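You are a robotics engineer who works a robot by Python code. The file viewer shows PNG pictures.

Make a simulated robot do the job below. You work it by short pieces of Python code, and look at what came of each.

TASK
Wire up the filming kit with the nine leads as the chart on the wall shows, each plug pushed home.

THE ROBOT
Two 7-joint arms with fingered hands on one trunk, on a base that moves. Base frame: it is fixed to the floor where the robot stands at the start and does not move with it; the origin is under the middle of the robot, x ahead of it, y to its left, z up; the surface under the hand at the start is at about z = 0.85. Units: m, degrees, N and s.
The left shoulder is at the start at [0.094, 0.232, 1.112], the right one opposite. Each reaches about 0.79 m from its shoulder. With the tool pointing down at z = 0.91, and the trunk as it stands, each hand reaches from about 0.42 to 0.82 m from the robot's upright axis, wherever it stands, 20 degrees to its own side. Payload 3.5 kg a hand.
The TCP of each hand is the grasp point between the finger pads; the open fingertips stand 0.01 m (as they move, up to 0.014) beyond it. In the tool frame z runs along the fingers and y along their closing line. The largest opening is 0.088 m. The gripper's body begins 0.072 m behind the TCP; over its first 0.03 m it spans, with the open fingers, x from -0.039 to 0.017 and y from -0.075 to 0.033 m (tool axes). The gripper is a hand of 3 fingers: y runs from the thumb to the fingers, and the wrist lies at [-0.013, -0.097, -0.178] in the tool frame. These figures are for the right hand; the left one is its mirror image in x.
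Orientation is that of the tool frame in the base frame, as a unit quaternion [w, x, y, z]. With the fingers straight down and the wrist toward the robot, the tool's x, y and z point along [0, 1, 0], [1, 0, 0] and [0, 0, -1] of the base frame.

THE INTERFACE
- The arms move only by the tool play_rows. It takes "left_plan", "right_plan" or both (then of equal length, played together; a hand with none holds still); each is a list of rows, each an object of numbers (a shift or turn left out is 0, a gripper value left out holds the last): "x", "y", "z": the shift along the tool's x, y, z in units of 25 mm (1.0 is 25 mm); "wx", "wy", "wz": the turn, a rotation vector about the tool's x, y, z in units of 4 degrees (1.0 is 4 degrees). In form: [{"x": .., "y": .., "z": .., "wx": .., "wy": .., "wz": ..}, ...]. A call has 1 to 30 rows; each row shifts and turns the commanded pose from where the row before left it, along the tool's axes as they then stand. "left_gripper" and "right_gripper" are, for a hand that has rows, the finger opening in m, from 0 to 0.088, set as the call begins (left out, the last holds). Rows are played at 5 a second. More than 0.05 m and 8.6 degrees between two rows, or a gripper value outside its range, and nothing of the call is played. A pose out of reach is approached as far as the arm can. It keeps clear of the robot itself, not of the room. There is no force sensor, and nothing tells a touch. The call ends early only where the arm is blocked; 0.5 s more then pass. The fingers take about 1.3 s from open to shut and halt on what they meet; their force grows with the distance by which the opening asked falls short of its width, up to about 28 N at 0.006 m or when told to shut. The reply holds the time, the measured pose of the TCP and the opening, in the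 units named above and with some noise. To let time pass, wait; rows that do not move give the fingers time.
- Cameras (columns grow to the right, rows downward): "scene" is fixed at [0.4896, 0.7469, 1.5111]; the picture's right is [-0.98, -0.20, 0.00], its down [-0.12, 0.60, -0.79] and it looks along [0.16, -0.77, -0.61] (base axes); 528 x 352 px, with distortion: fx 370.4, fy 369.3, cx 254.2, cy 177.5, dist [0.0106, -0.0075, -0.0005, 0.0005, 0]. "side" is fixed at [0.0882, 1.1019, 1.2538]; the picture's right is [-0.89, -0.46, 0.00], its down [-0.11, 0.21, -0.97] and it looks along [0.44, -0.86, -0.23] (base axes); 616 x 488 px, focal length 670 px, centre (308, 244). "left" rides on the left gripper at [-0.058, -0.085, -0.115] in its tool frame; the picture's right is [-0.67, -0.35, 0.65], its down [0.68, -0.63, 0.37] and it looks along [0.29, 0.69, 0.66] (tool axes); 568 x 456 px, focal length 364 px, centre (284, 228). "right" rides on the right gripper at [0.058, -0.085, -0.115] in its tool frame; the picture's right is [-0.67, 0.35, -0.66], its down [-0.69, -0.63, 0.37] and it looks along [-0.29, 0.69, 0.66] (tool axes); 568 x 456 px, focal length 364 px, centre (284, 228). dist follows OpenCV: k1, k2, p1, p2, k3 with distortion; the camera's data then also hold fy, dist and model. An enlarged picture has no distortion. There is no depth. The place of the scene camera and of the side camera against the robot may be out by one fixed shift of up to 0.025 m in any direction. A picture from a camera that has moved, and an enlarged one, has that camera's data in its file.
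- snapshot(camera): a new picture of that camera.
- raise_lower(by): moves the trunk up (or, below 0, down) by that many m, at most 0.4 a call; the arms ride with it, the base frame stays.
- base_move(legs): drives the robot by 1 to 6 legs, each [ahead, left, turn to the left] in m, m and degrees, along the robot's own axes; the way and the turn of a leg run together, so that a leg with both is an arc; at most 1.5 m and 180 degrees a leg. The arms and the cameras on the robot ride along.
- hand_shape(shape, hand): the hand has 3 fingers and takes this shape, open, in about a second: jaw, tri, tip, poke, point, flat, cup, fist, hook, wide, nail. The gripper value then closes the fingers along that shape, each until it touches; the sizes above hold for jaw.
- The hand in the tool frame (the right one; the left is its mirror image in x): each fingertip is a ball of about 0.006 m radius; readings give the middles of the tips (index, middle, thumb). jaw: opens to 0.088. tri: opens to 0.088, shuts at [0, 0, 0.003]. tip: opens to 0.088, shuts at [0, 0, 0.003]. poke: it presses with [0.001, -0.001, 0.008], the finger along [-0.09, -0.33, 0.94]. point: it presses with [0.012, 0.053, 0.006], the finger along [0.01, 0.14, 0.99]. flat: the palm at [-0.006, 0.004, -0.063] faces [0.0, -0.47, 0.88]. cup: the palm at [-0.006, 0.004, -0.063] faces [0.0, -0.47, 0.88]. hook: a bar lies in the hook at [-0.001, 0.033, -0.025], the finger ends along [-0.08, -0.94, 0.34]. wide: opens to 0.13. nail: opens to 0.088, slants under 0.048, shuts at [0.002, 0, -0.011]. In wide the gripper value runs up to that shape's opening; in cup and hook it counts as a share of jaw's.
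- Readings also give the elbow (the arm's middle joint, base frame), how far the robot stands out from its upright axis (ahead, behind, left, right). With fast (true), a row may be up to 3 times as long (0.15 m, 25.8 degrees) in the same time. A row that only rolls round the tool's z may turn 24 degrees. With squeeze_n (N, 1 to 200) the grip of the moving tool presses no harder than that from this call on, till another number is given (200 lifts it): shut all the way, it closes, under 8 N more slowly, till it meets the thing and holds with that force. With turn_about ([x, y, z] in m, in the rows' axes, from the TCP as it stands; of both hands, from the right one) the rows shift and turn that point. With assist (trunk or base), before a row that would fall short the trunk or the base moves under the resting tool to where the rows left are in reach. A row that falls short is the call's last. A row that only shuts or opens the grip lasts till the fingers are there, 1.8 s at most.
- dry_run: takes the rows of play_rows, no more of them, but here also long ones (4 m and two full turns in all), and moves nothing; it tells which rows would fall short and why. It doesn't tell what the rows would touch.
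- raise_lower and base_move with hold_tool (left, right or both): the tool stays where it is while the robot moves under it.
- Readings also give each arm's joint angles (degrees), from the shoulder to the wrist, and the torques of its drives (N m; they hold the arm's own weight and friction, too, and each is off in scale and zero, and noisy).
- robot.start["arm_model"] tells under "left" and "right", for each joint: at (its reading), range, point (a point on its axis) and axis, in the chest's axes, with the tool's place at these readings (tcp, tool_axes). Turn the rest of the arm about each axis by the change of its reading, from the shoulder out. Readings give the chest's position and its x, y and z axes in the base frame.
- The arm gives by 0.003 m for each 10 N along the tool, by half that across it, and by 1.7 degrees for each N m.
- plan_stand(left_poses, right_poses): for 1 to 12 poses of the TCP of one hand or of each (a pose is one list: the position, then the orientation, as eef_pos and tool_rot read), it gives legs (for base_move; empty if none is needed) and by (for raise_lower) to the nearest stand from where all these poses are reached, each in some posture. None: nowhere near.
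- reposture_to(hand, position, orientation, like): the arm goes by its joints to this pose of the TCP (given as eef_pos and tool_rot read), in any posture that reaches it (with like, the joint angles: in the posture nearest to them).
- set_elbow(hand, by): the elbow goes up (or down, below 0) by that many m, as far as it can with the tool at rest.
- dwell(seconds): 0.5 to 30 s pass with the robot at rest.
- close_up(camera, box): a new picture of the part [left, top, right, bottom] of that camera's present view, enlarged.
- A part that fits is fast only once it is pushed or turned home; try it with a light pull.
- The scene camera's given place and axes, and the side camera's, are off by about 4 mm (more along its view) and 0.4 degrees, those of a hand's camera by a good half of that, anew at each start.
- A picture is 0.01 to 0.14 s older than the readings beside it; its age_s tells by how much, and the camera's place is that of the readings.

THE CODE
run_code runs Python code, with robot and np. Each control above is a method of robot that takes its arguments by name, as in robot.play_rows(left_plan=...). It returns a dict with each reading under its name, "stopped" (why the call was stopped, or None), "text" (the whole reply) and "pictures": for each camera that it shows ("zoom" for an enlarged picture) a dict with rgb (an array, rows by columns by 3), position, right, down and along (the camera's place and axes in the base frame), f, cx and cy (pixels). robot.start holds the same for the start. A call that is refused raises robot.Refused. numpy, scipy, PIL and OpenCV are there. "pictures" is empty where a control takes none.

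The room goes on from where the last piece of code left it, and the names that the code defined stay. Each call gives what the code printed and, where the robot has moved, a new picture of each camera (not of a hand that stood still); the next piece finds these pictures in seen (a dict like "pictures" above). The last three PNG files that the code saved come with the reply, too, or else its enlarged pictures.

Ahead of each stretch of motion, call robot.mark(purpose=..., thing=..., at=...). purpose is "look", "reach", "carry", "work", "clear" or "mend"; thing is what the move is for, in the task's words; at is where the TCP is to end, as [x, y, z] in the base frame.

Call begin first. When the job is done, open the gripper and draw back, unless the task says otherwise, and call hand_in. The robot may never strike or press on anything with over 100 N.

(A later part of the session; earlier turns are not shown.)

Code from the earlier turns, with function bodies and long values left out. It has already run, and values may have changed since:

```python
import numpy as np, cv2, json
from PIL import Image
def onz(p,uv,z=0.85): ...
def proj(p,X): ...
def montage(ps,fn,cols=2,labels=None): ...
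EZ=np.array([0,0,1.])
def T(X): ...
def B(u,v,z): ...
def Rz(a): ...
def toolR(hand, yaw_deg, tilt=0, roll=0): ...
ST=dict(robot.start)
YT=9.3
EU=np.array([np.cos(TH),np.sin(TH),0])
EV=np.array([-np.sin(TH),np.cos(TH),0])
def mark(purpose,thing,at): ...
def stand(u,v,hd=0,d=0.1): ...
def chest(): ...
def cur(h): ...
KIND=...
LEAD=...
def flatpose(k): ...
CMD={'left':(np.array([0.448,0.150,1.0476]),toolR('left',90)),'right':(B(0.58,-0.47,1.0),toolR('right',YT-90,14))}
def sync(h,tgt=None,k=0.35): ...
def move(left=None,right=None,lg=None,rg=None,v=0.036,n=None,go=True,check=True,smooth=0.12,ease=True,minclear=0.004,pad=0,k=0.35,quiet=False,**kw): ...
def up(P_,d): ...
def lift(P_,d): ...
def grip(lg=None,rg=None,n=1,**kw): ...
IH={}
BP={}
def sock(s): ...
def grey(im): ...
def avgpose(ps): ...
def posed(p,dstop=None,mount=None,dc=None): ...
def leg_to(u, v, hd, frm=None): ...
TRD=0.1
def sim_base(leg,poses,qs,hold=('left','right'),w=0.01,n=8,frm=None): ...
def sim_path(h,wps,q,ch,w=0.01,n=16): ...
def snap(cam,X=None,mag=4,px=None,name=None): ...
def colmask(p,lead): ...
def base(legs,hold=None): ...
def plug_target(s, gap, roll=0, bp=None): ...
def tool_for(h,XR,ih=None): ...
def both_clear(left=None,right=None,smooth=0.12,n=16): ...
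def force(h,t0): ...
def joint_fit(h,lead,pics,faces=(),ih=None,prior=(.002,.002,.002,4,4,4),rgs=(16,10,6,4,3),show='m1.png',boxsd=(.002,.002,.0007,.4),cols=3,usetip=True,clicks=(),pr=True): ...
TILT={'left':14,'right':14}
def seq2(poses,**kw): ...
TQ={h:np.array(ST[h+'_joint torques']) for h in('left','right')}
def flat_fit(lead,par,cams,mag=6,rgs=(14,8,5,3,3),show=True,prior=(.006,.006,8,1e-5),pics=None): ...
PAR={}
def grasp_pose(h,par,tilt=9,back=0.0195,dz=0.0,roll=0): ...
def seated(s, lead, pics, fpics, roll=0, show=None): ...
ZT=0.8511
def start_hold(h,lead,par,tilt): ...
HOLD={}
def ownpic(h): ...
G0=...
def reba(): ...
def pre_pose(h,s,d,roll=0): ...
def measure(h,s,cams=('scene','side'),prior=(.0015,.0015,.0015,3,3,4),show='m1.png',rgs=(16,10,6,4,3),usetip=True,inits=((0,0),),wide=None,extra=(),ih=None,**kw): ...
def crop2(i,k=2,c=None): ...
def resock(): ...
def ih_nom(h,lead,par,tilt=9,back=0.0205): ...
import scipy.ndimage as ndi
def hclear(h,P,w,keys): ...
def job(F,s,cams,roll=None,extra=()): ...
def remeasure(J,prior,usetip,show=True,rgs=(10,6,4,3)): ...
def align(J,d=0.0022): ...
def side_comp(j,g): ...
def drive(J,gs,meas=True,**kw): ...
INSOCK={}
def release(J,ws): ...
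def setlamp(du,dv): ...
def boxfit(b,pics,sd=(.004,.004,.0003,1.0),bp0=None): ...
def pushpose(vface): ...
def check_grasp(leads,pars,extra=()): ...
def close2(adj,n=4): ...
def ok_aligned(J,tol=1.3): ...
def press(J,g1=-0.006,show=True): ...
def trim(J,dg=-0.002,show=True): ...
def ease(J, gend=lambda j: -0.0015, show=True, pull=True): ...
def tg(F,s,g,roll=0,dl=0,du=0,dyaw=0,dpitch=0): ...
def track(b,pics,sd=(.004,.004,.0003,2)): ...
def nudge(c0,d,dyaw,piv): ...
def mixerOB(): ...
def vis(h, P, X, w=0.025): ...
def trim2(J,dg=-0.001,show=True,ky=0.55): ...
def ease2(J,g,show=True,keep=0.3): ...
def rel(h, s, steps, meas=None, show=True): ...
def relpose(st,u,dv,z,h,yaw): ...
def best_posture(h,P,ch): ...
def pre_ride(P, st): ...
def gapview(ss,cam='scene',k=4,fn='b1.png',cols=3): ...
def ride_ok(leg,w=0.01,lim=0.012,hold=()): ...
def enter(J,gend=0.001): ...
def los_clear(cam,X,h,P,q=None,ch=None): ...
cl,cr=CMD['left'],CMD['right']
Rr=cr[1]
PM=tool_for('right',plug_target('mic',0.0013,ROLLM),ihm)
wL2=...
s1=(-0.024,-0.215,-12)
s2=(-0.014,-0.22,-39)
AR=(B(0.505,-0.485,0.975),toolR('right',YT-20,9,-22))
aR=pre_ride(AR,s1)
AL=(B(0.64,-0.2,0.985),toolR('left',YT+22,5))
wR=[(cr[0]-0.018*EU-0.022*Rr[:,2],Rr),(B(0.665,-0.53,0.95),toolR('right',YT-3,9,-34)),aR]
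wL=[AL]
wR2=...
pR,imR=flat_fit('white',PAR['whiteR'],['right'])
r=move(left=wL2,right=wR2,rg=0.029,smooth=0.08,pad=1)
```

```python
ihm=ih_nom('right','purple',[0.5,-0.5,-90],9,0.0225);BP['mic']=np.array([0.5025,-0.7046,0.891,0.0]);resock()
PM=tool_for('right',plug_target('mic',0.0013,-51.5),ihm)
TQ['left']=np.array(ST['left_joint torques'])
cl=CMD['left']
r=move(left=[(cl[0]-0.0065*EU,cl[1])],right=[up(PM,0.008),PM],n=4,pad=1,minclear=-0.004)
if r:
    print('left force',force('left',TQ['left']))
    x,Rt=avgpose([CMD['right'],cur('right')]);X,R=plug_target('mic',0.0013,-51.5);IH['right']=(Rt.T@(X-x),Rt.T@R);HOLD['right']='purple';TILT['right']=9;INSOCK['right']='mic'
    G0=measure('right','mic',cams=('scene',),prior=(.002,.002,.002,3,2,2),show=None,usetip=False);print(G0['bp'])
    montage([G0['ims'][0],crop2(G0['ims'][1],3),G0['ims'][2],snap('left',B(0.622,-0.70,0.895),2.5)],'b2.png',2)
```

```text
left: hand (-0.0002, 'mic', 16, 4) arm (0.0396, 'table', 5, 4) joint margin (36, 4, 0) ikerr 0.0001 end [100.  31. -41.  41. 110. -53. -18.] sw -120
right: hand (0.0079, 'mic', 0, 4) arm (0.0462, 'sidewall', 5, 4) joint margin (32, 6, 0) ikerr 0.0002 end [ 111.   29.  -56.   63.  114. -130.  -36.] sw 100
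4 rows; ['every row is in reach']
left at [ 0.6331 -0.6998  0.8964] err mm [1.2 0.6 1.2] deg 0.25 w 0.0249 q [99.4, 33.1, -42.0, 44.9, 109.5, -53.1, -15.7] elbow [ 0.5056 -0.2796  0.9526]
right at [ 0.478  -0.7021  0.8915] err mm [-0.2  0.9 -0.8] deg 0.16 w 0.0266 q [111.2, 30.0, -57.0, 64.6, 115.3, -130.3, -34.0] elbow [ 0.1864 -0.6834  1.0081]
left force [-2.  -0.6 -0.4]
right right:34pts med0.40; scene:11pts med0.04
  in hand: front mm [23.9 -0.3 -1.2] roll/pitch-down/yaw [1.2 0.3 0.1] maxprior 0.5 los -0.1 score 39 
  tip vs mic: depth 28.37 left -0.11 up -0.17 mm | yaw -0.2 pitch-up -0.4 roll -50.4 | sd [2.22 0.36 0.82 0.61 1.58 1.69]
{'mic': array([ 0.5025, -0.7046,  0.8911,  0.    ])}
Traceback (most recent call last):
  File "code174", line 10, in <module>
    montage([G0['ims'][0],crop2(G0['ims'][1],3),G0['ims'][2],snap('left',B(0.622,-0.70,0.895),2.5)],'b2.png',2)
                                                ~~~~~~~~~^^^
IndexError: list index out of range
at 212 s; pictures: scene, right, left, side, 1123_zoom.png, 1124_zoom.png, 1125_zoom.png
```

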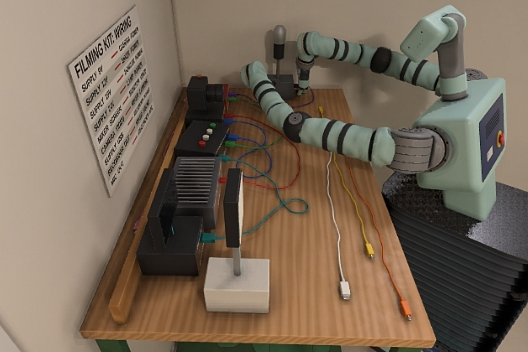

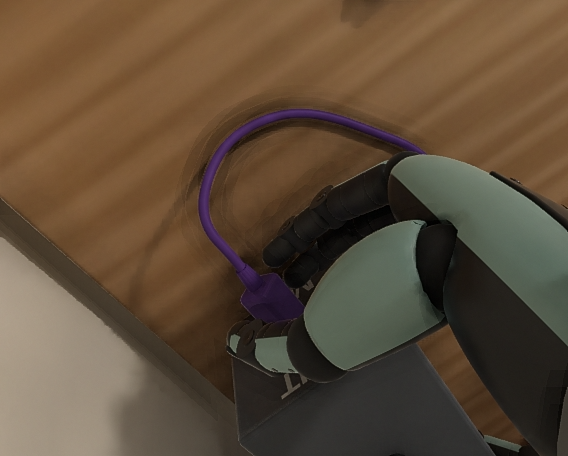

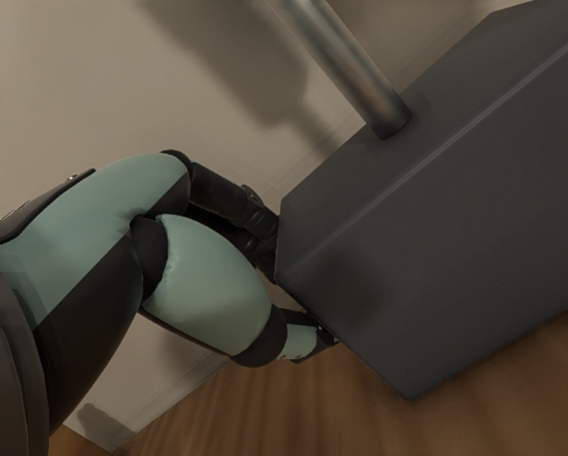

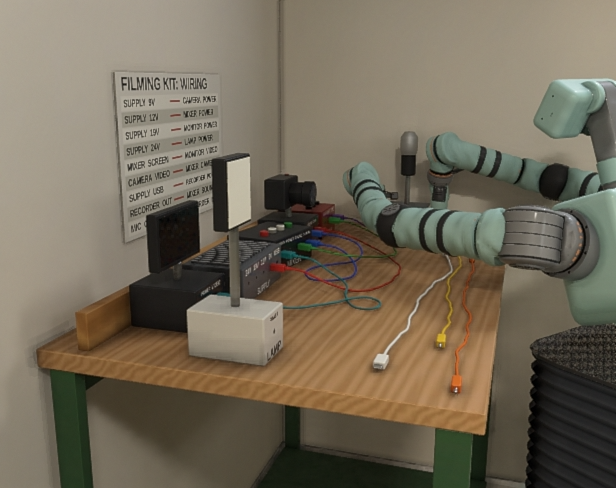

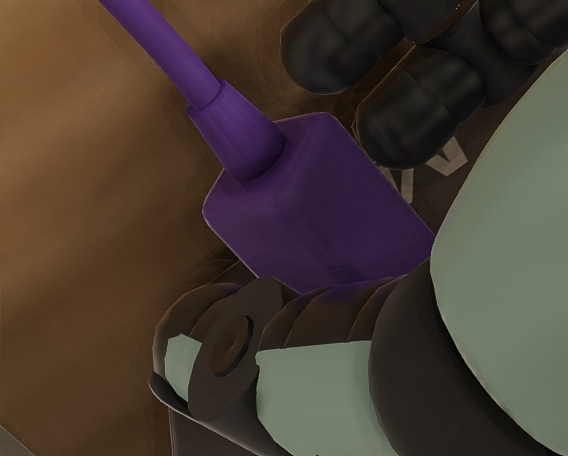

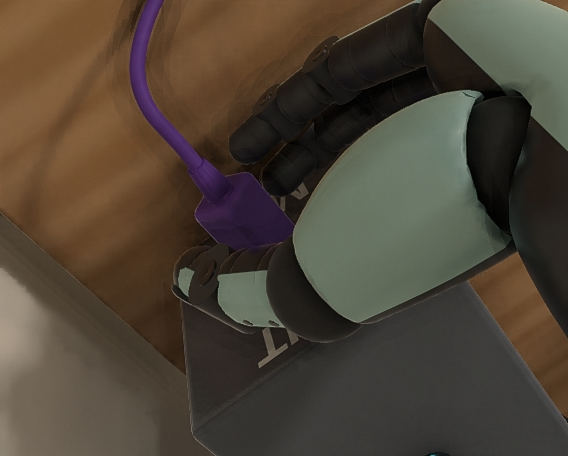

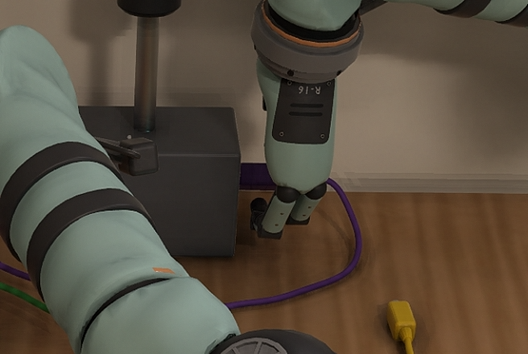

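```python
close2({'right':(0.0008*EU,0)})
TQ['right']=np.array(ST['right_joint torques'])
G0=measure('right','mic',cams=('scene',),prior=(.002,.002,.002,3,2,2),show=None,usetip=False,ih=G0['ih'])
mark('work','purple plug into MIC OUT',PM[0]+0.0013*EU)
cr,cl=CMD['right'],CMD['left']
seq2({'right':[(cr[0]+a*EU,cr[1]) for a in(0.003,0.006,0.009)],'left':[(cl[0]-a*EU,cl[1]) for a in(0.001,0.0025,0.004)]})
G1=measure('right','mic',cams=('scene',),prior=(.003,.002,.002,3,3,3),show=None,usetip=False,ih=G0['ih']);print(T(G0['plug'][0]),T(G1['plug'][0]),ST['right_fingertips'])
def edge_u(G):
    q=posed(G['faces'][0][0],G['ds']['right']);g=grey(q['rgb']).astype(np.float32);us=np.arange(0.494,0.512,0.0001);vs=np.linspace(-0.738,-0.722,25)
    prof=np.array([ndi.map_coordinates(g,proj(q,np.array([B(u,v,0.923) for v in vs]))[:,::-1].T,order=1).mean() for u in us]);return us,prof
import matplotlib;matplotlib.use('Agg');import matplotlib.pyplot as plt
plt.figure(figsize=(5.6,4.5))
for G in(G0,G1): plt.plot(*edge_u(G))
plt.grid();plt.savefig('pl.png');plt.close()
montage([G1['ims'][0],G1['faces'][0][0]['rgb'],np.array(Image.open('pl.png').convert('RGB')),crop2(G1['ims'][1],2)],'b2.png',2)
```

```text
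right 0.0106 [[0.0051, 0.0103, 0.0038], [-0.0093, 0.0107, 0.0029], [-0.0003, -0.0111, 0.0018]] [ 0.4797 -0.7035  0.8934]
right right:39pts med0.11; scene:8pts med0.09; right/mic:1f rms0.17
  in hand: front mm [22.8  0.5 -1.4] roll/pitch-down/yaw [2.3 0.3 1.6] maxprior 0.6 los -1.2 score 45 
  tip vs mic: depth 28.60 left 0.31 up -0.69 mm | yaw 0.8 pitch-up -1.5 roll -49.2 | sd [0.54 0.35 0.76 0.58 1.47 1.58]
right reading minus command mm [-2.8  1.1  0.1] deg 0.25 w 0.0109 force [19.3 -2.3 -1.3]
left reading minus command mm [ 2.8  0.7 -1. ] deg 0.66 w 0.0246 force [-11.4  -0.5  -1.5]
right right:38pts med0.13; scene:4pts med0.08; right/mic:1f rms0.10
  in hand: front mm [18.5  0.5 -1.6] roll/pitch-down/yaw [0.  0.1 1.1] maxprior 0.1 los -1.0 score 39 
  tip vs mic: depth 30.14 left 0.24 up -0.55 mm | yaw 0.5 pitch-up -1.1 roll -51.6 | sd [0.64 0.35 1.11 0.61 2.07 1.65]
[ 0.5017 -0.7053  0.8912] [ 0.5034 -0.7045  0.891 ] [[0.005, 0.0105, 0.0034], [-0.0088, 0.0125, 0.0025], [0.0033, -0.0109, 0.0025]]
Traceback (most recent call last):
  File "code175", line 11, in <module>
    import matplotlib;matplotlib.use('Agg');import matplotlib.pyplot as plt
    ^^^^^^^^^^^^^^^^^
ModuleNotFoundError: No module named 'matplotlib'
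at 215 s; pictures: scene, right, side, 1132_zoom.png, 1133_zoom.png, 1134_zoom.png
```

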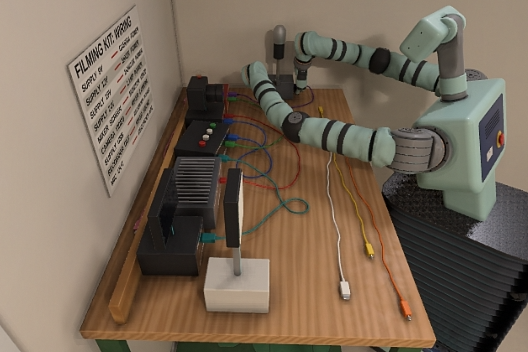

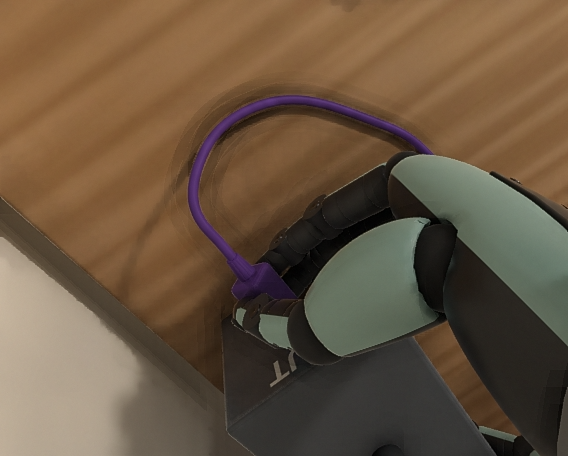

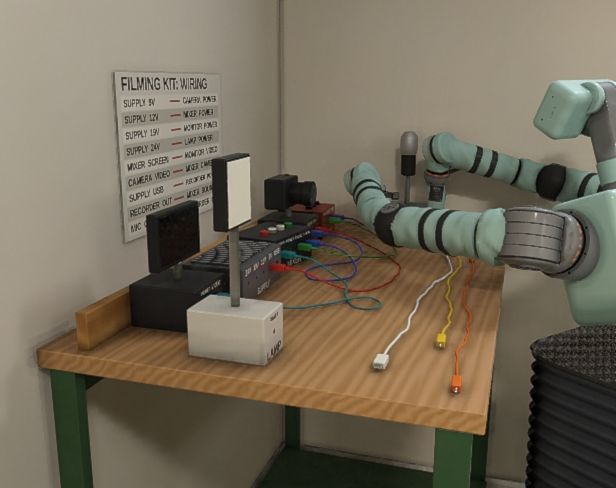

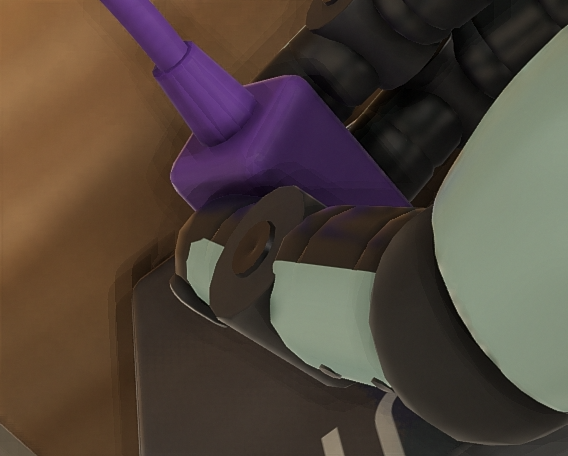

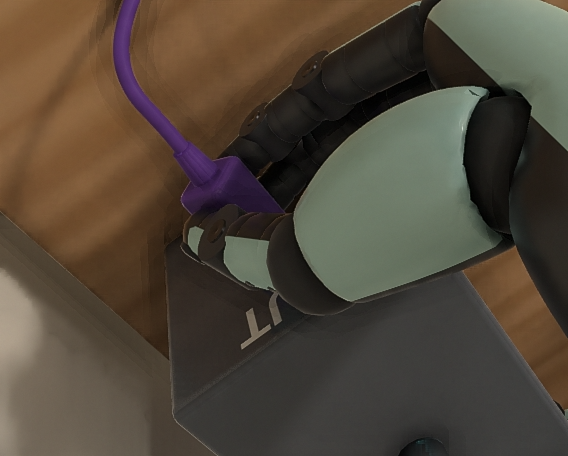

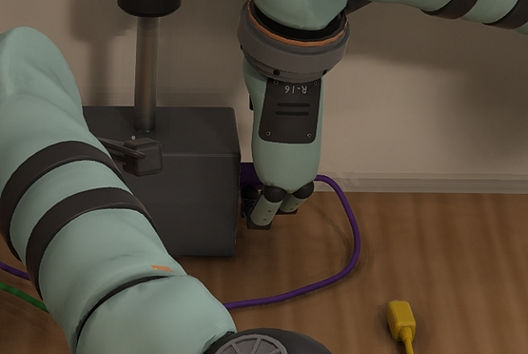

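```python
cr,cl=CMD['right'],CMD['left']
mark('clear','purple plug in MIC OUT',cr[0]-0.007*EU)
seq2({'right':[(cr[0]-a*EU,cr[1]) for a in(0.004,0.0072)],'left':[(cl[0]+a*EU,cl[1]) for a in(0.002,0.005)]})
G2=measure('right','mic',cams=('scene',),prior=(.003,.002,.002,3,3,3),show=None,usetip=False,ih=G1['ih'])
grip(rg=0.028);HOLD['right']=None;INSOCK.pop('right')
for h in CMD: sync(h)
cr,cl=CMD['right'],CMD['left']
PAR['whiteL']=np.array([0.4395,0.2105,88.2])
GL=grasp_pose('left',PAR['whiteL'],9,0.0212);GR=grasp_pose('right',PAR['whiteR'],9,0.0212)
st=(-0.11,-0.16,-1);HL=lift(GL,0.085);HR=lift(GR,0.045);aL=pre_ride(HL,st);print(T(aL[0]))
wR=[up(cr,0.03),(B(0.462,-0.60,0.95),toolR('right',YT-15,9,-36)),(B(0.44,-0.50,0.935),toolR('right',YT-55,9,-10)),HR]
wL=[(cl[0]+0.012*EU+0.01*EZ,cl[1]),(B(0.665,-0.66,0.955),toolR('left',YT+4,-5,-25)),(B(0.665,-0.48,0.985),toolR('left',YT+12,3,-10)),aL]
print(both_clear(wL,wR));move(left=wL,right=wR,go=False,smooth=0.08)
ch=chest();qs={h:sim_path(h,[CMD[h]]+w,ST[h+'_joint angles'],ch,0.028) for h,w in(('left',wL),('right',wR))}
o=sim_base(leg_to(*st),{'left':aL,'right':HR},qs,hold=('right',),w=0.028)
```

```text
right reading minus command mm [ 1.4 -1.   0.1] deg 0.1 w 0.0107 force [-1.6  1.8 -2.6]
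left reading minus command mm [ 0.9  0.1 -0.2] deg 0.37 w 0.026 force [-2.   0.7  0. ]
right right:29pts med0.09; scene:8pts med0.08; right/mic:1f rms0.05
  in hand: front mm [18.2  0.2 -1.4] roll/pitch-down/yaw [ 0.3 -0.3  0.2] maxprior 0.3 los 0.5 score 35 
  tip vs mic: depth 26.81 left 0.18 up 0.04 mm | yaw 0.3 pitch-up 0.1 roll -51.3 | sd [1.92 0.35 1.11 0.66 2.29 2.95]
right w 0.027 [[0.0049, 0.0209, 0.0022], [-0.009, 0.0207, 0.0026], [-0.0004, -0.0212, 0.0021]] at [ 0.4812 -0.7015  0.8927] vs cmd mm [0.4 1.2 0.7]
[ 0.6343 -0.2734  0.9456]
(0.081, 0)
left: hand (0.0011, 'mic', 16, 0) arm (0.0423, 'table', 5, 0) joint margin (25, 4, 18) ikerr 0.0002 end [101. 105. -58. 119. 110. -91.  67.] sw -91
right: hand (0.005, 'mic', 0, 0) arm (0.0217, 'sidewall', 5, 15) joint margin (28, 5, 6) ikerr 0.0002 end [117.  37. -64. 110.  98. -93.  73.] sw 82
18 rows; ['every row is in reach']
  left: hand (0.0013, 'mic', 16, 0) arm (0.0423, 'table', 5, 0) joint margin (25, 4, 16) ikerr 0.0002 end [101. 105. -58. 119. 110. -91.  67.] sw -91
  right: hand (0.005, 'mic', 0, 0) arm (0.0219, 'sidewall', 5, 13) joint margin (28, 5, 5) ikerr 0.0001 end [117.  37. -64. 110.  98. -93.  73.] sw 82
 base: left hand (0.0495, 'plug_mx_sound', 0) arm (0.0804, 'table', 0) margin (26, 4) ikerr 0.0001 [101. 104. -59. 118. 109. -90.  67.] sw -91 end [0.4388 0.1888 0.9456]
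 base: right hand (0.2067, 'mic', 0) arm (0.024, 'sidewall', 5) margin (20, 4) ikerr 0.0000 [ 95.  99. -56. 124. 103. -82.  61.] sw 88 end [ 0.4269 -0.4602  0.9056]
at 217 s; pictures: scene, right, side, 1137_zoom.png, 1138_zoom.png, 1139_zoom.png
```

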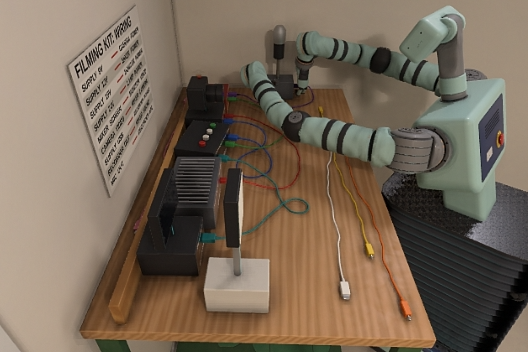

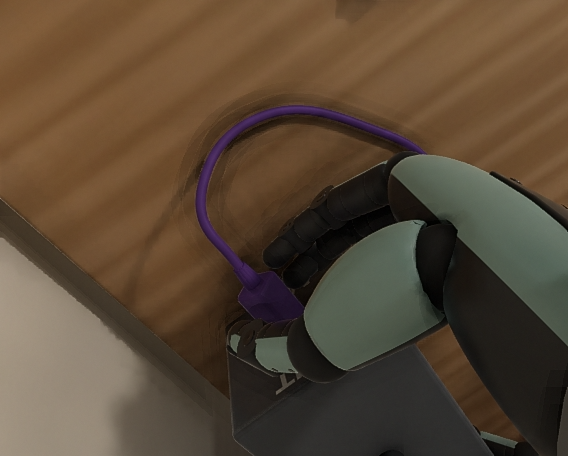

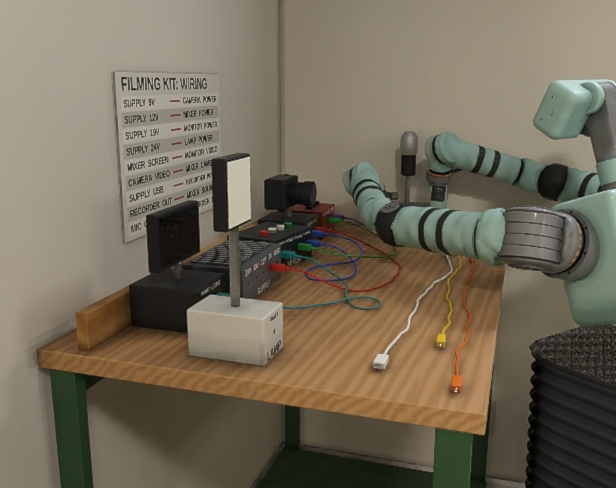

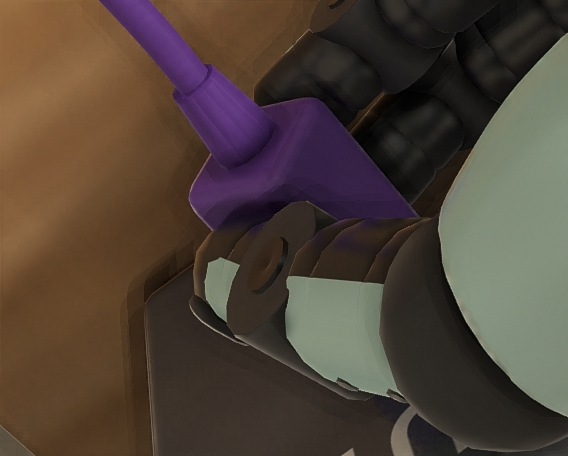

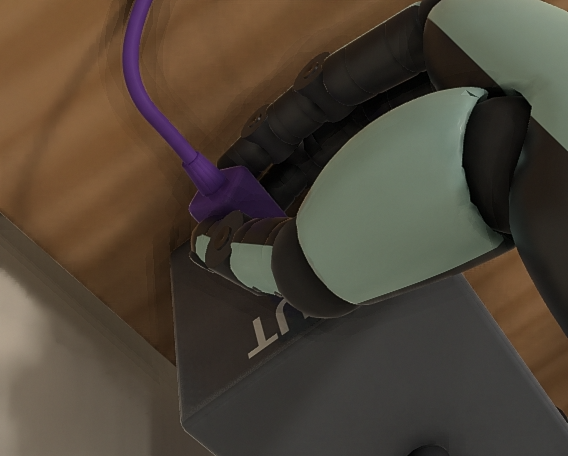

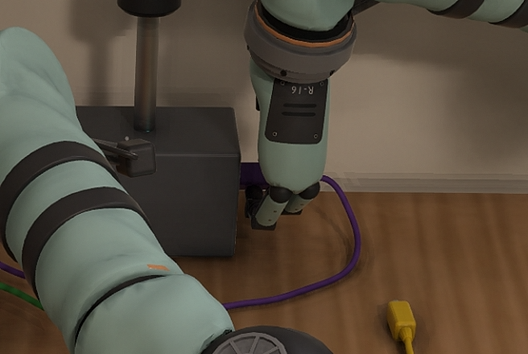

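```python
x,Rt=cur('right');X,R=plug_target('mic',0.0,-51.5);HOLD['right']='purple';INSOCK['right']='mic'
G3=measure('right','mic',cams=('scene',),prior=(.002,.001,.001,3,2,2),show=None,usetip=False,ih=(Rt.T@(X-x),Rt.T@R),rgs=(24,16,10,6,4,3));print(T(G3['plug'][0]))
HOLD['right']=None;INSOCK.pop('right')
pw=G3['faces'][0][0]
ims,bp=seated('mic','purple',G3['pics'],[pw],roll=-51.5)
montage([G3['ims'][0],crop2(G3['ims'][1],3)],'b2.png',2)
```

```text
right right:40pts med0.33; scene:9pts med0.04
  in hand: front mm [23.   0.4 -2.3] roll/pitch-down/yaw [1.4 0.6 0.8] maxprior 0.9 los -0.9 score 41 
  tip vs mic: depth 29.57 left 0.05 up -0.53 mm | yaw 0.1 pitch-up -1.1 roll -50.1 | sd [2.21 0.35 0.87 0.57 1.65 1.54]
[ 0.5026 -0.7041  0.8912]
mic/purple: gap -0.32 +- 1.97 mm, roll -49, pts [38, 7] face [] box [ 0.5026 -0.704   0.8911  0.0947]
at 217 s; pictures: b2.png
```

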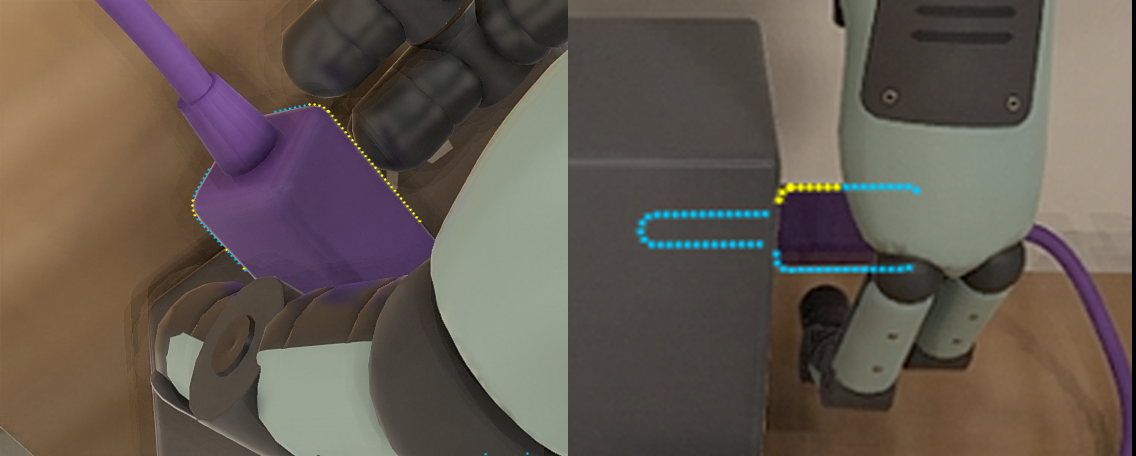

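```python
mark('reach','white lead plugs',GR[0])
r=move(left=wL,right=wR,smooth=0.08,minclear=0.0)
if r and ride_ok(leg_to(*st),0.028,hold=('right',)):
    base([leg_to(*st)],hold='right')
    pL,imL=flat_fit('white',PAR['whiteL'],['left','scene','side']);pR,imR=flat_fit('white',PAR['whiteR'],['right'])
    montage([cv2.resize(i,(378,304),interpolation=cv2.INTER_AREA) for i in(imL[0],crop2(imL[2]),imR[0])]+gapview(['mic'],'side',5,fn=None)+gapview(['rec_out','mx_sound'],'scene',4,fn=None),'b2.png',3)
```

```text
left: hand (0.0011, 'mic', 16, 0) arm (0.0423, 'table', 5, 0) joint margin (25, 4, 18) ikerr 0.0002 end [101. 105. -58. 119. 110. -91.  67.] sw -91
right: hand (0.005, 'mic', 0, 0) arm (0.0217, 'sidewall', 5, 15) joint margin (28, 5, 6) ikerr 0.0002 end [117.  37. -64. 110.  98. -93.  73.] sw 82
18 rows; ['every row is in reach']
left at [ 0.6349 -0.272   0.9446] err mm [ 0.6  1.4 -1. ] deg 0.31 w 0.0258 q [98.0, 105.7, -55.2, 119.6, 109.5, -90.6, 66.8] elbow [0.472  0.0509 1.0724]
right at [ 0.4267 -0.4624  0.9062] err mm [-0.2 -2.2  0.6] deg 0.13 w 0.027 q [116.3, 37.7, -64.0, 110.5, 98.0, -93.5, 73.4] elbow [ 0.1624 -0.7018  1.0384]
 base: left hand (0.0491, 'plug_mx_sound', 0) arm (0.0794, 'table', 0) margin (26, 4) ikerr 0.0001 [ 98. 104. -55. 118. 109. -91.  67.] sw -91 end [0.4387 0.1894 0.9453]
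 base: right hand (0.206, 'mic', 0) arm (0.0235, 'sidewall', 5) margin (20, 4) ikerr 0.0000 [ 94.  99. -55. 124. 103. -82.  61.] sw 88 end [ 0.4268 -0.461   0.9058]

stand [-0.1142 -0.1636 -1.4   ] stands out [0.595, 0.263, 0.587, 0.579]
right drift mm [-3.2 -5.1 -0.4] 0.12 [94.0, 98.8, -54.3, 124.7, 103.9, -82.2, 60.9] elbow [ 0.1191 -0.6785  1.0542]
white [ 0.4384  0.211  89.8936] [62, 31, 41]
white [  0.4331  -0.4815 -75.7192] [71]
at 228 s; pictures: scene, right, left, side, b2.png
```

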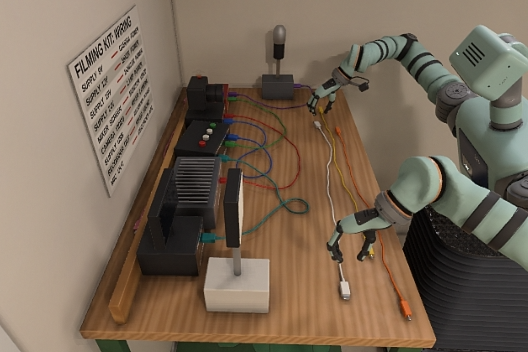

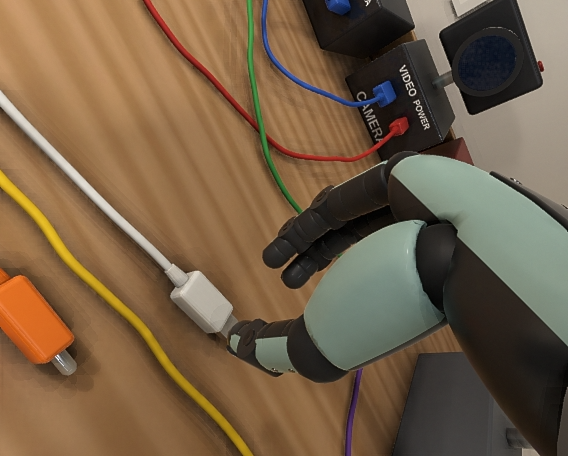

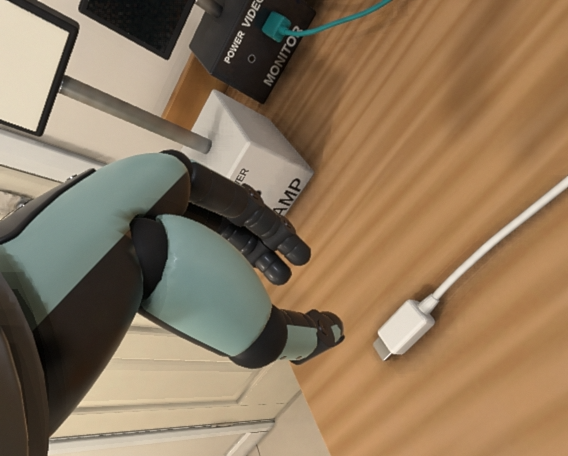

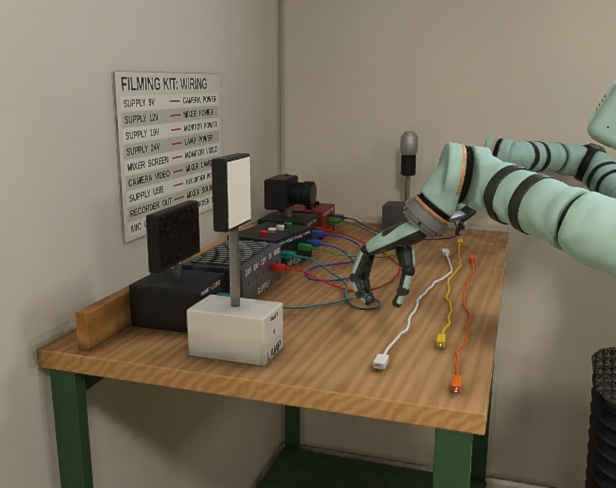

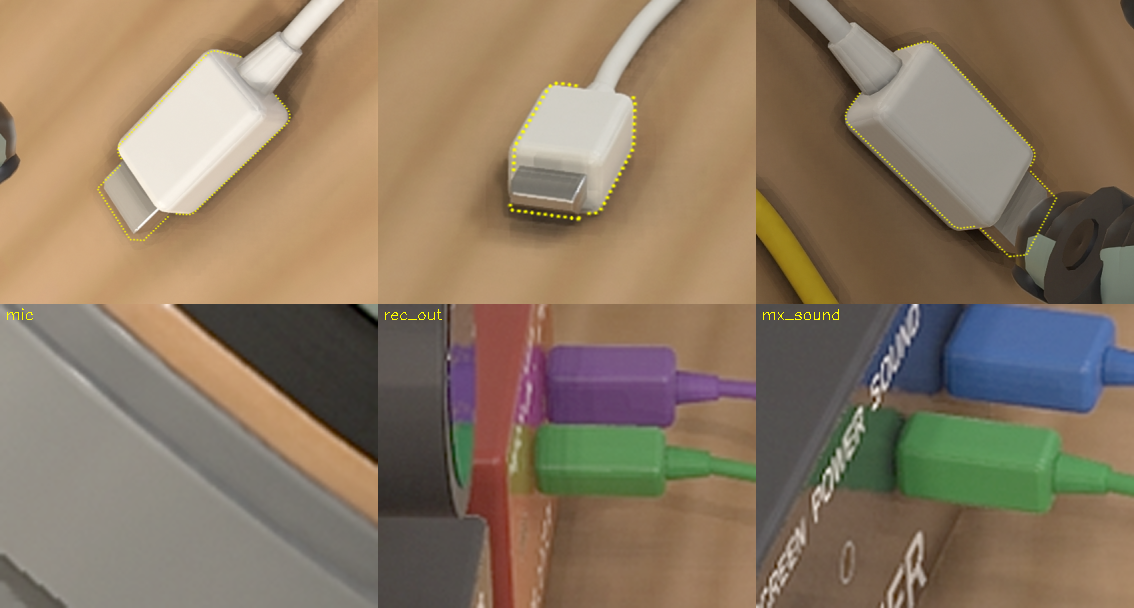

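```python
PAR['whiteL']=np.array([0.4386,0.2108,89.5]);PAR['whiteR']=pR
def cable_near(lead,cam,par,mag=2):
    X,R=flatpose(KIND['dc'])(list(par)+[0]);q=posed(snap(cam,X-0.02*R[:,0],mag));ys,xs=np.nonzero(colmask(q,lead)>0.5)
    if len(xs)<5: return None
    Y=np.array([R.T@(onz(q,(x,y),ZT+0.003)-X) for x,y in zip(xs[::10],ys[::10])]);return [(a,round(float(np.median(Y[abs(Y[:,0]-a/1000)<0.003,1])*1000),1)) for a in(0,-10,-20,-30,-40) if (abs(Y[:,0]-a/1000)<0.003).any()]
print(cable_near('yellow','right',pR))
GL=grasp_pose('left',PAR['whiteL'],9,0.0212,0.0004);GR=grasp_pose('right',PAR['whiteR'],9,0.0212)
for h in CMD: sync(h)
r=move(left=[lift(GL,0.025),GL],right=[lift(GR,0.018),GR],rg=0.0238,pad=1,n=7)
if r: pp=check_grasp({'left':'white','right':'white'},{'left':PAR['whiteL'],'right':PAR['whiteR']},[crop2(snap('scene',GL[0],6)['rgb'],1.4),crop2(snap('scene',GR[0],6)['rgb'])])
```

```text
[(0, -35.0), (-10, -33.5), (-20, -31.3), (-30, -28.8), (-40, -27.9)]
left: hand (0.1093, 'lamp', 6, 4) arm (0.1435, 'table', 12, 7) joint margin (19, 4, 7) ikerr 0.0001 end [ 88. 106. -61. 125.  93. -77.  71.] sw -82
right: hand (0.2019, 'mic', 0, 0) arm (0.0524, 'sidewall', 5, 7) joint margin (18, 4, 5) ikerr 0.0002 end [ 88.  96. -57. 126.  94. -77.  63.] sw 85
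7 rows; ['every row is in reach']
left at [0.4381 0.1889 0.8624] err mm [-0.3 -0.2  1.4] deg 0.13 w 0.0258 q [87.3, 106.9, -60.0, 125.4, 93.1, -76.3, 71.1] elbow [0.1093 0.351  1.0605]
right at [ 0.4288 -0.4597  0.862 ] err mm [1.1 0.7 1.4] deg 0.13 w 0.0246 q [88.5, 96.7, -56.3, 126.7, 94.4, -77.3, 63.7] elbow [ 0.1275 -0.6751  1.0376]
white [ 0.4397  0.2115 90.0475] [53]
left front vs TCP (ahead,left,up) mm [22.5 -1.6 -4.9]
white [  0.4331  -0.4813 -75.6783] [62]
right front vs TCP (ahead,left,up) mm [21.8 -0.8 -4.5]
at 230 s; pictures: scene, right, left, side, b2.png
```

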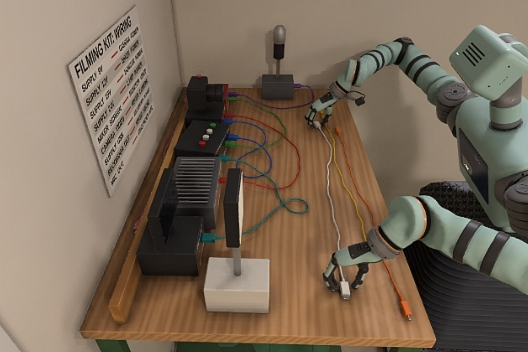

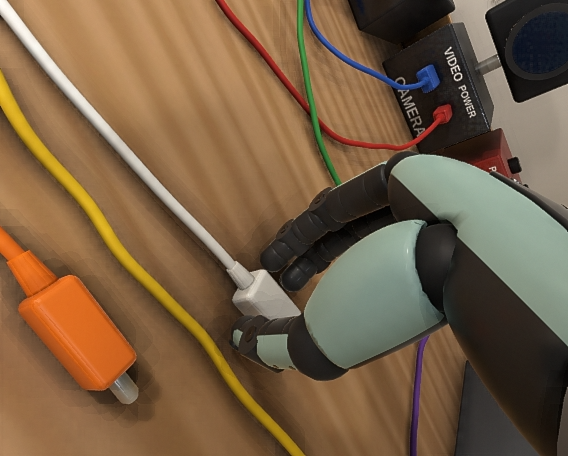

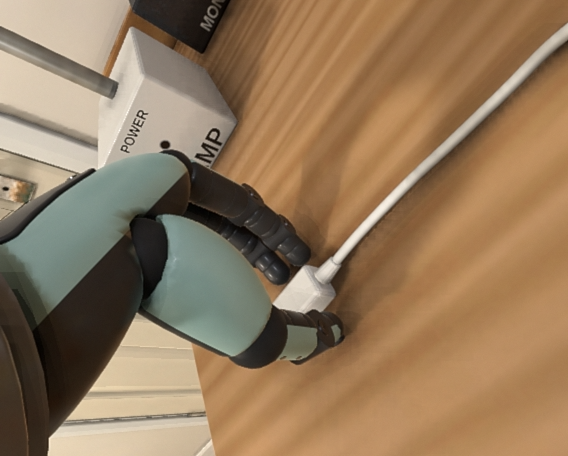

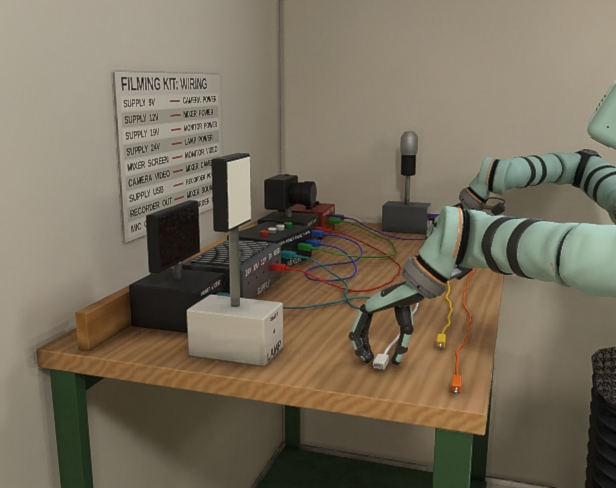

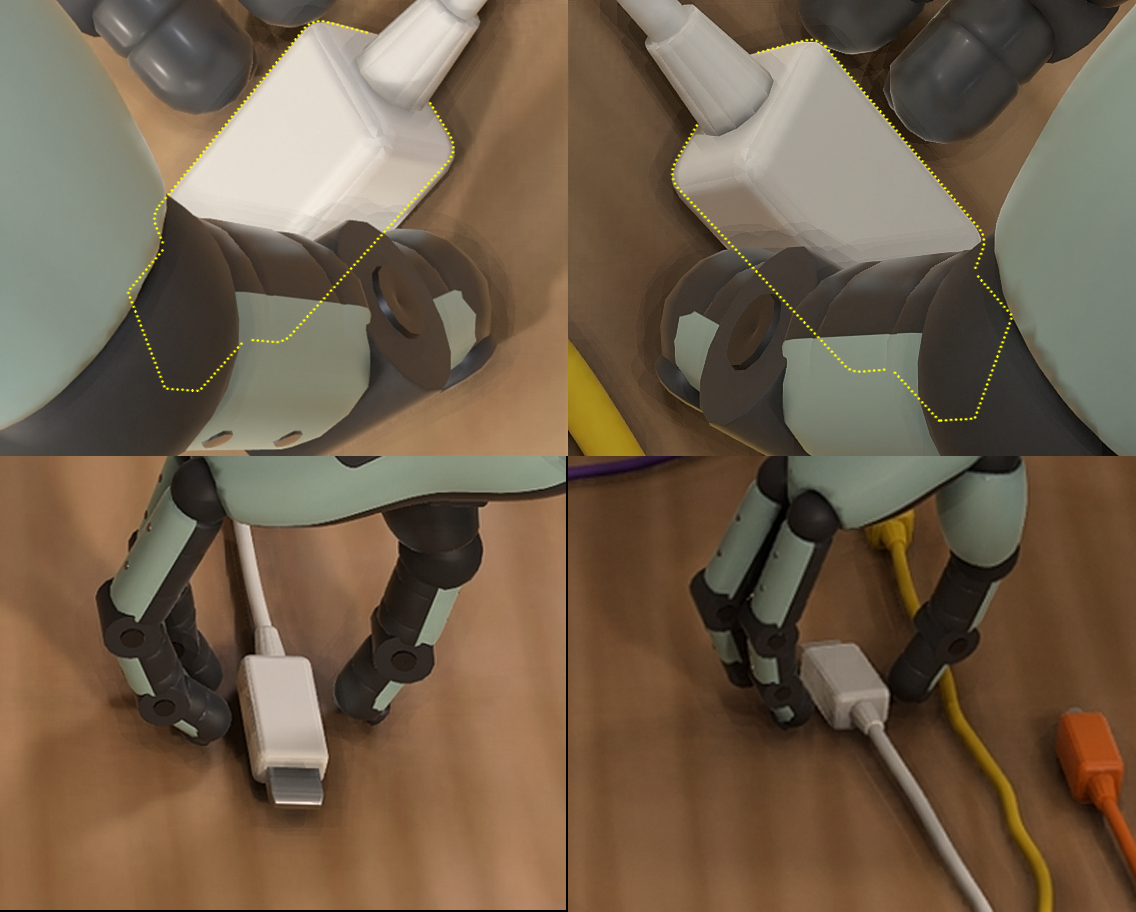

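```python
def close_auto(leads,pp,back=0.0217,dz=-0.0039):
    adj={}
    for h,lead in leads.items():
        X,R=flatpose(KIND[LEAD[lead]])(list(pp[h])+[0]);x,Rt=avgpose([CMD[h],cur(h)]);e=R.T@(X-x)-[back,0,dz]
        d=Rt[:,0]*(1 if h=='left' else -1);dy=(pp[h][2]+YT-np.degrees(np.arctan2(d[1],d[0]))+180)%360-180;adj[h]=(R@e,dy*0.7)
    close2(adj);out={};ims=[]
    for h,lead in leads.items():
        start_hold(h,lead,pp[h],9);X=CMD[h][0]
        out[h]=G=joint_fit(h,lead,[ownpic(h),snap('scene',X,6)]+([snap('side',X,6)] if h=='left' else []),prior=(.002,.002,.001,4,3,5),show=None);IH[h]=G['ih'];ims+=[G['ims'][0],crop2(G['ims'][1],1.7)]
    montage([cv2.resize(i,(378,304),interpolation=cv2.INTER_AREA) for i in ims],'b2.png',4 if len(ims)>2 else 2);return out
close_auto({'left':'white','right':'white'},pp)
PE=tool_for('right',plug_target('rec_power',-0.008,0));PR=pre_pose('right','rec_power',0.007,0)
AR=(PR[0]-0.025*EU+0.022*EZ+0.02*EV,Rz(-8)@PR[1])
for st in[(0.032,-0.18,0),(0.032,-0.20,0),(0.032,-0.22,0),(0.028,-0.17,4),(0.028,-0.19,4),(0.02,-0.15,8),(0.02,-0.18,8)]:
    ch=stand(*st,TRD);print(st);qa=sim_path('right',[AR,PR],[100,65,-48,65,140,-105,-30],ch,0.012,n=6);sim_path('right',[PR,PE],qa,ch,0.012,n=6)
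```

```text
left 0.0114 [[-0.0048, 0.0119, 0.003], [0.009, 0.0116, 0.0032], [-0.0005, -0.0125, 0.0031]] [0.441  0.191  0.8596]
right 0.0111 [[0.0049, 0.0105, 0.0017], [-0.0086, 0.011, 0.0021], [-0.0004, -0.0131, 0.0018]] [ 0.4276 -0.4595  0.8594]
left left:49pts med0.32; scene:32pts med0.39; side:47pts med0.86
  in hand: front mm [20.1  1.2 -2.9] roll/pitch-down/yaw [ 3.3 -1.6  4.8] maxprior 0.2 los -1.1 score 96
right right:52pts med0.29; scene:17pts med0.69
  in hand: front mm [21.4 -2.  -3.8] roll/pitch-down/yaw [-0.7  1.8 -1.2] maxprior 0.3 los 0.5 score 57
(0.032, -0.18, 0)
  right: hand (0.0084, 'plug_rec_out', 26, 6) arm (0.0045, 'michead', 10, 4) joint margin (10, 5, 6) ikerr 0.0001 end [  97.   65.  -45.   42.  154. -121.  -50.] sw 116
  right: hand (0.0003, 'rec', 0, 6) arm (0.0061, 'michead', 10, 0) joint margin (9, 4, 6) ikerr 0.0006 end [ 109.   52.  -48.   11.  151. -128.  -60.] sw -72
(0.032, -0.2, 0)
  right: hand (0.0084, 'plug_rec_out', 26, 6) arm (-0.0047, 'michead', 9, 3) joint margin (12, 5, 5) ikerr 0.0002 end [  95.   65.  -44.   47.  152. -117.  -48.] sw 114
  right: hand (0.0003, 'rec', 0, 6) arm (-0.0019, 'michead', 10, 0) joint margin (12, 5, 0) ikerr 0.0002 end [ 103.   57.  -46.   28.  150. -123.  -53.] sw 118
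(0.032, -0.22, 0)
  right: hand (0.0084, 'plug_rec_out', 26, 6) arm (-0.0134, 'michead', 9, 3) joint margin (13, 5, 6) ikerr 0.0001 end [  95.   65.  -44.   51.  151. -114.  -46.] sw 114
  right: hand (0.0003, 'rec', 0, 6) arm (-0.0112, 'michead', 9, 0) joint margin (13, 5, 0) ikerr 0.0001 end [ 101.   58.  -46.   36.  149. -119.  -50.] sw 117
(0.028, -0.17, 4)
  right: hand (0.0084, 'plug_rec_out', 26, 6) arm (0.0074, 'michead', 10, 4) joint margin (8, 5, 4) ikerr 0.0001 end [  93.   72.  -43.   43.  156. -122.  -50.] sw 115
  right: hand (0.0003, 'rec', 0, 6) arm (0.0089, 'michead', 10, 0) joint margin (8, 5, 0) ikerr 0.0002 end [ 103.   61.  -46.   19.  153. -129.  -57.] sw 120
(0.028, -0.19, 4)
  right: hand (0.0084, 'plug_rec_out', 26, 6) arm (-0.0008, 'michead', 9, 3) joint margin (9, 5, 5) ikerr 0.0002 end [  91.   72.  -43.   48.  155. -118.  -49.] sw 114
  right: hand (0.0003, 'rec', 0, 6) arm (0.0007, 'michead', 10, 0) joint margin (9, 5, 0) ikerr 0.0002 end [  99.   64.  -45.   32.  153. -123.  -52.] sw 118
(0.02, -0.15, 8)
  right: hand (0.0084, 'plug_rec_out', 26, 6) arm (0.0173, 'michead', 11, 2) joint margin (5, 5, 3) ikerr 0.0001 end [  92.   76.  -43.   36.  159. -127.  -53.] sw 116
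  right: hand (0.0003, 'rec', 0, 6) arm (0.0203, 'michead', 10, 0) joint margin (3, 4, 6) ikerr 0.0066 end [ 107.   62.  -36.    5.  143. -137.  -62.] sw 132
(0.02, -0.18, 8)
  right: hand (0.0084, 'plug_rec_out', 26, 6) arm (0.0053, 'michead', 10, 4) joint margin (6, 5, 5) ikerr 0.0002 end [  88.   77.  -42.   46.  158. -120.  -51.] sw 113
  right: hand (0.0003, 'rec', 0, 6) arm (0.0061, 'michead', 10, 0) joint margin (6, 5, 0) ikerr 0.0002 end [  97.   69.  -44.   28.  155. -127.  -54.] sw 118
at 231 s; pictures: scene, right, left, side, b2.png
```

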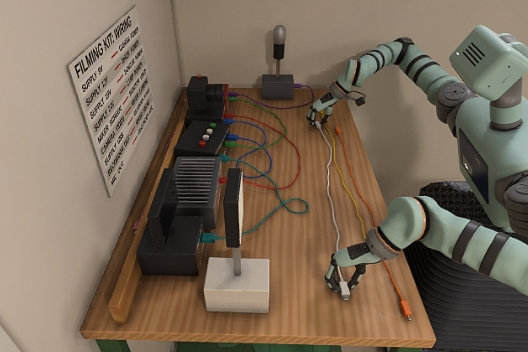

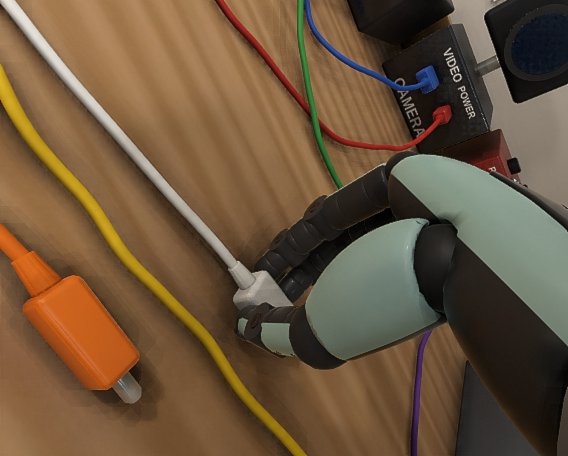

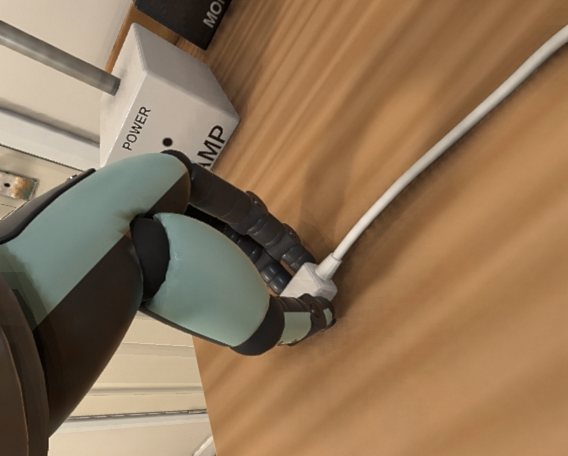

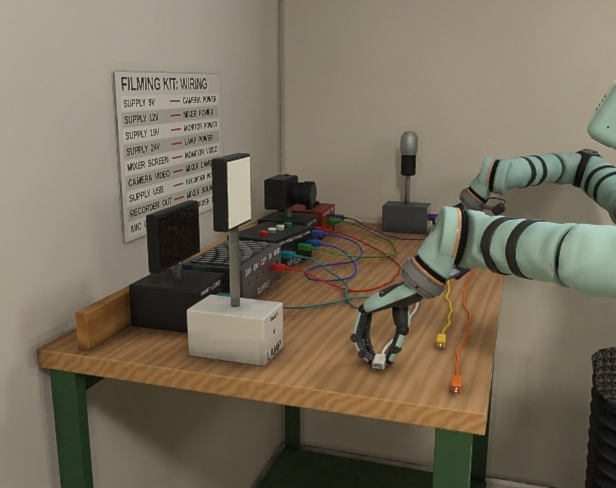

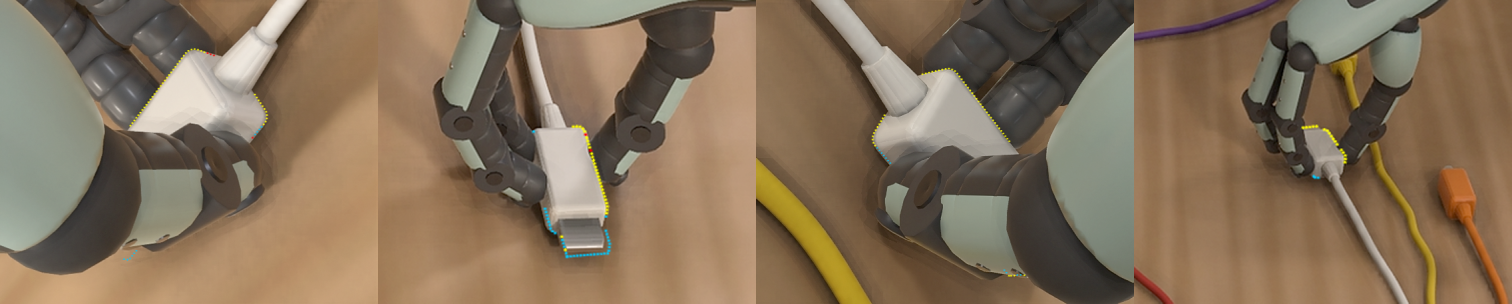

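```python
for h in CMD: sync(h)
st=(0.027,-0.188,3);leg=leg_to(*st);ch=chest();ch2=stand(*st,TRD)
PL=pre_pose('left','su_usb',0.007,0)
AR=(B(0.675,-0.49,0.935),toolR('right',YT-18,9));AL=(PL[0]-0.04*EU+0.035*EZ,Rz(5)@PL[1])
aR,aL=pre_ride(AR,st),pre_ride(AL,st);print(T(aL[0]),T(aR[0]),leg)
cl,cr=CMD['left'],CMD['right']
wR=[(cr[0]+0.03*EZ+0.005*EU,cr[1]),aR];wL=[(cl[0]+0.03*EZ-0.01*EV,cl[1]),(B(0.47,0.03,0.93),toolR('left',YT+48,9)),aL]
wR2=[(PR[0]-0.018*EU+0.018*EZ+0.006*EV,Rz(-4)@PR[1]),PR];wL2=[(PL[0]-0.016*EU+0.012*EZ,PL[1]),PL]
qs={h:sim_path(h,[CMD[h]]+w,ST[h+'_joint angles'],ch,0.012) for h,w in(('left',wL),('right',wR))}
o=sim_base(leg,{'left':aL,'right':aR},qs,hold=(),w=0.012)
sim_path('right',[AR]+wR2+[PE],o['right'][0],ch2,0.012);sim_path('left',[AL]+wL2+[tool_for('left',plug_target('su_usb',-0.004,0))],o['left'][0],ch2,0.012)
print(hclear('left',tool_for('left',plug_target('su_usb',0,0)),0.012,['plug_su_9','plug_mx_screen']),hclear('right',tool_for('right',plug_target('rec_power',0,0)),0.012,['plug_rec_out','cambase','lens2','knobs','plug_cam_power','michead']))
```

```text
[ 0.5076 -0.1678  0.9294] [ 0.5088 -0.5144  0.935 ] [0.14081972671921628, -0.026369622285002958, 4.4]
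  left: hand (0.1076, 'lamp', 6, 3) arm (0.0795, 'table', 4, 16) joint margin (20, 4, 0) ikerr 0.0001 end [105.  45. -50.  78. 130. -89. -10.] sw -105
  right: hand (0.0728, 'michead', 49, 16) arm (0.0523, 'sidewall', 5, 0) joint margin (18, 4, 0) ikerr 0.0001 end [ 93.  83. -48.  78. 144. -93. -24.] sw 104
 base: left hand (0.0434, 'plug_su_9', 24) arm (0.0748, 'table', 2) margin (34, 5) ikerr 0.0001 [105.  44. -50.  76. 130. -90. -12.] sw -106 end [ 0.6473 -0.1445  0.9294]
 base: right hand (0.0376, 'plug_cam_power', 0) arm (0.029, 'michead', 9) margin (20, 5) ikerr 0.0000 [ 93.  83. -48.  77. 144. -93. -24.] sw 104 end [ 0.675 -0.49   0.935]
  right: hand (0.0003, 'rec', 0, 16) arm (-0.0013, 'michead', 9, 10) joint margin (8, 5, 11) ikerr 0.0002 end [ 102.   62.  -50.   27.  155. -124.  -55.] sw 115
  left: hand (-0.0013, 'supply', 0, 16) arm (0.068, 'table', 2, 10) joint margin (31, 5, 14) ikerr 0.0002 end [107.  32. -49.  49. 133. -96. -31.] sw -111
{'plug_su_9': 0.0068, 'plug_mx_screen': 0.0262} {'plug_rec_out': 0.0087, 'cambase': 0.0183, 'lens2': 0.0523, 'knobs': 0.0368, 'plug_cam_power': 0.0492, 'michead': 0.0574}
at 231 s; pictures: none, as the robot has not moved
```

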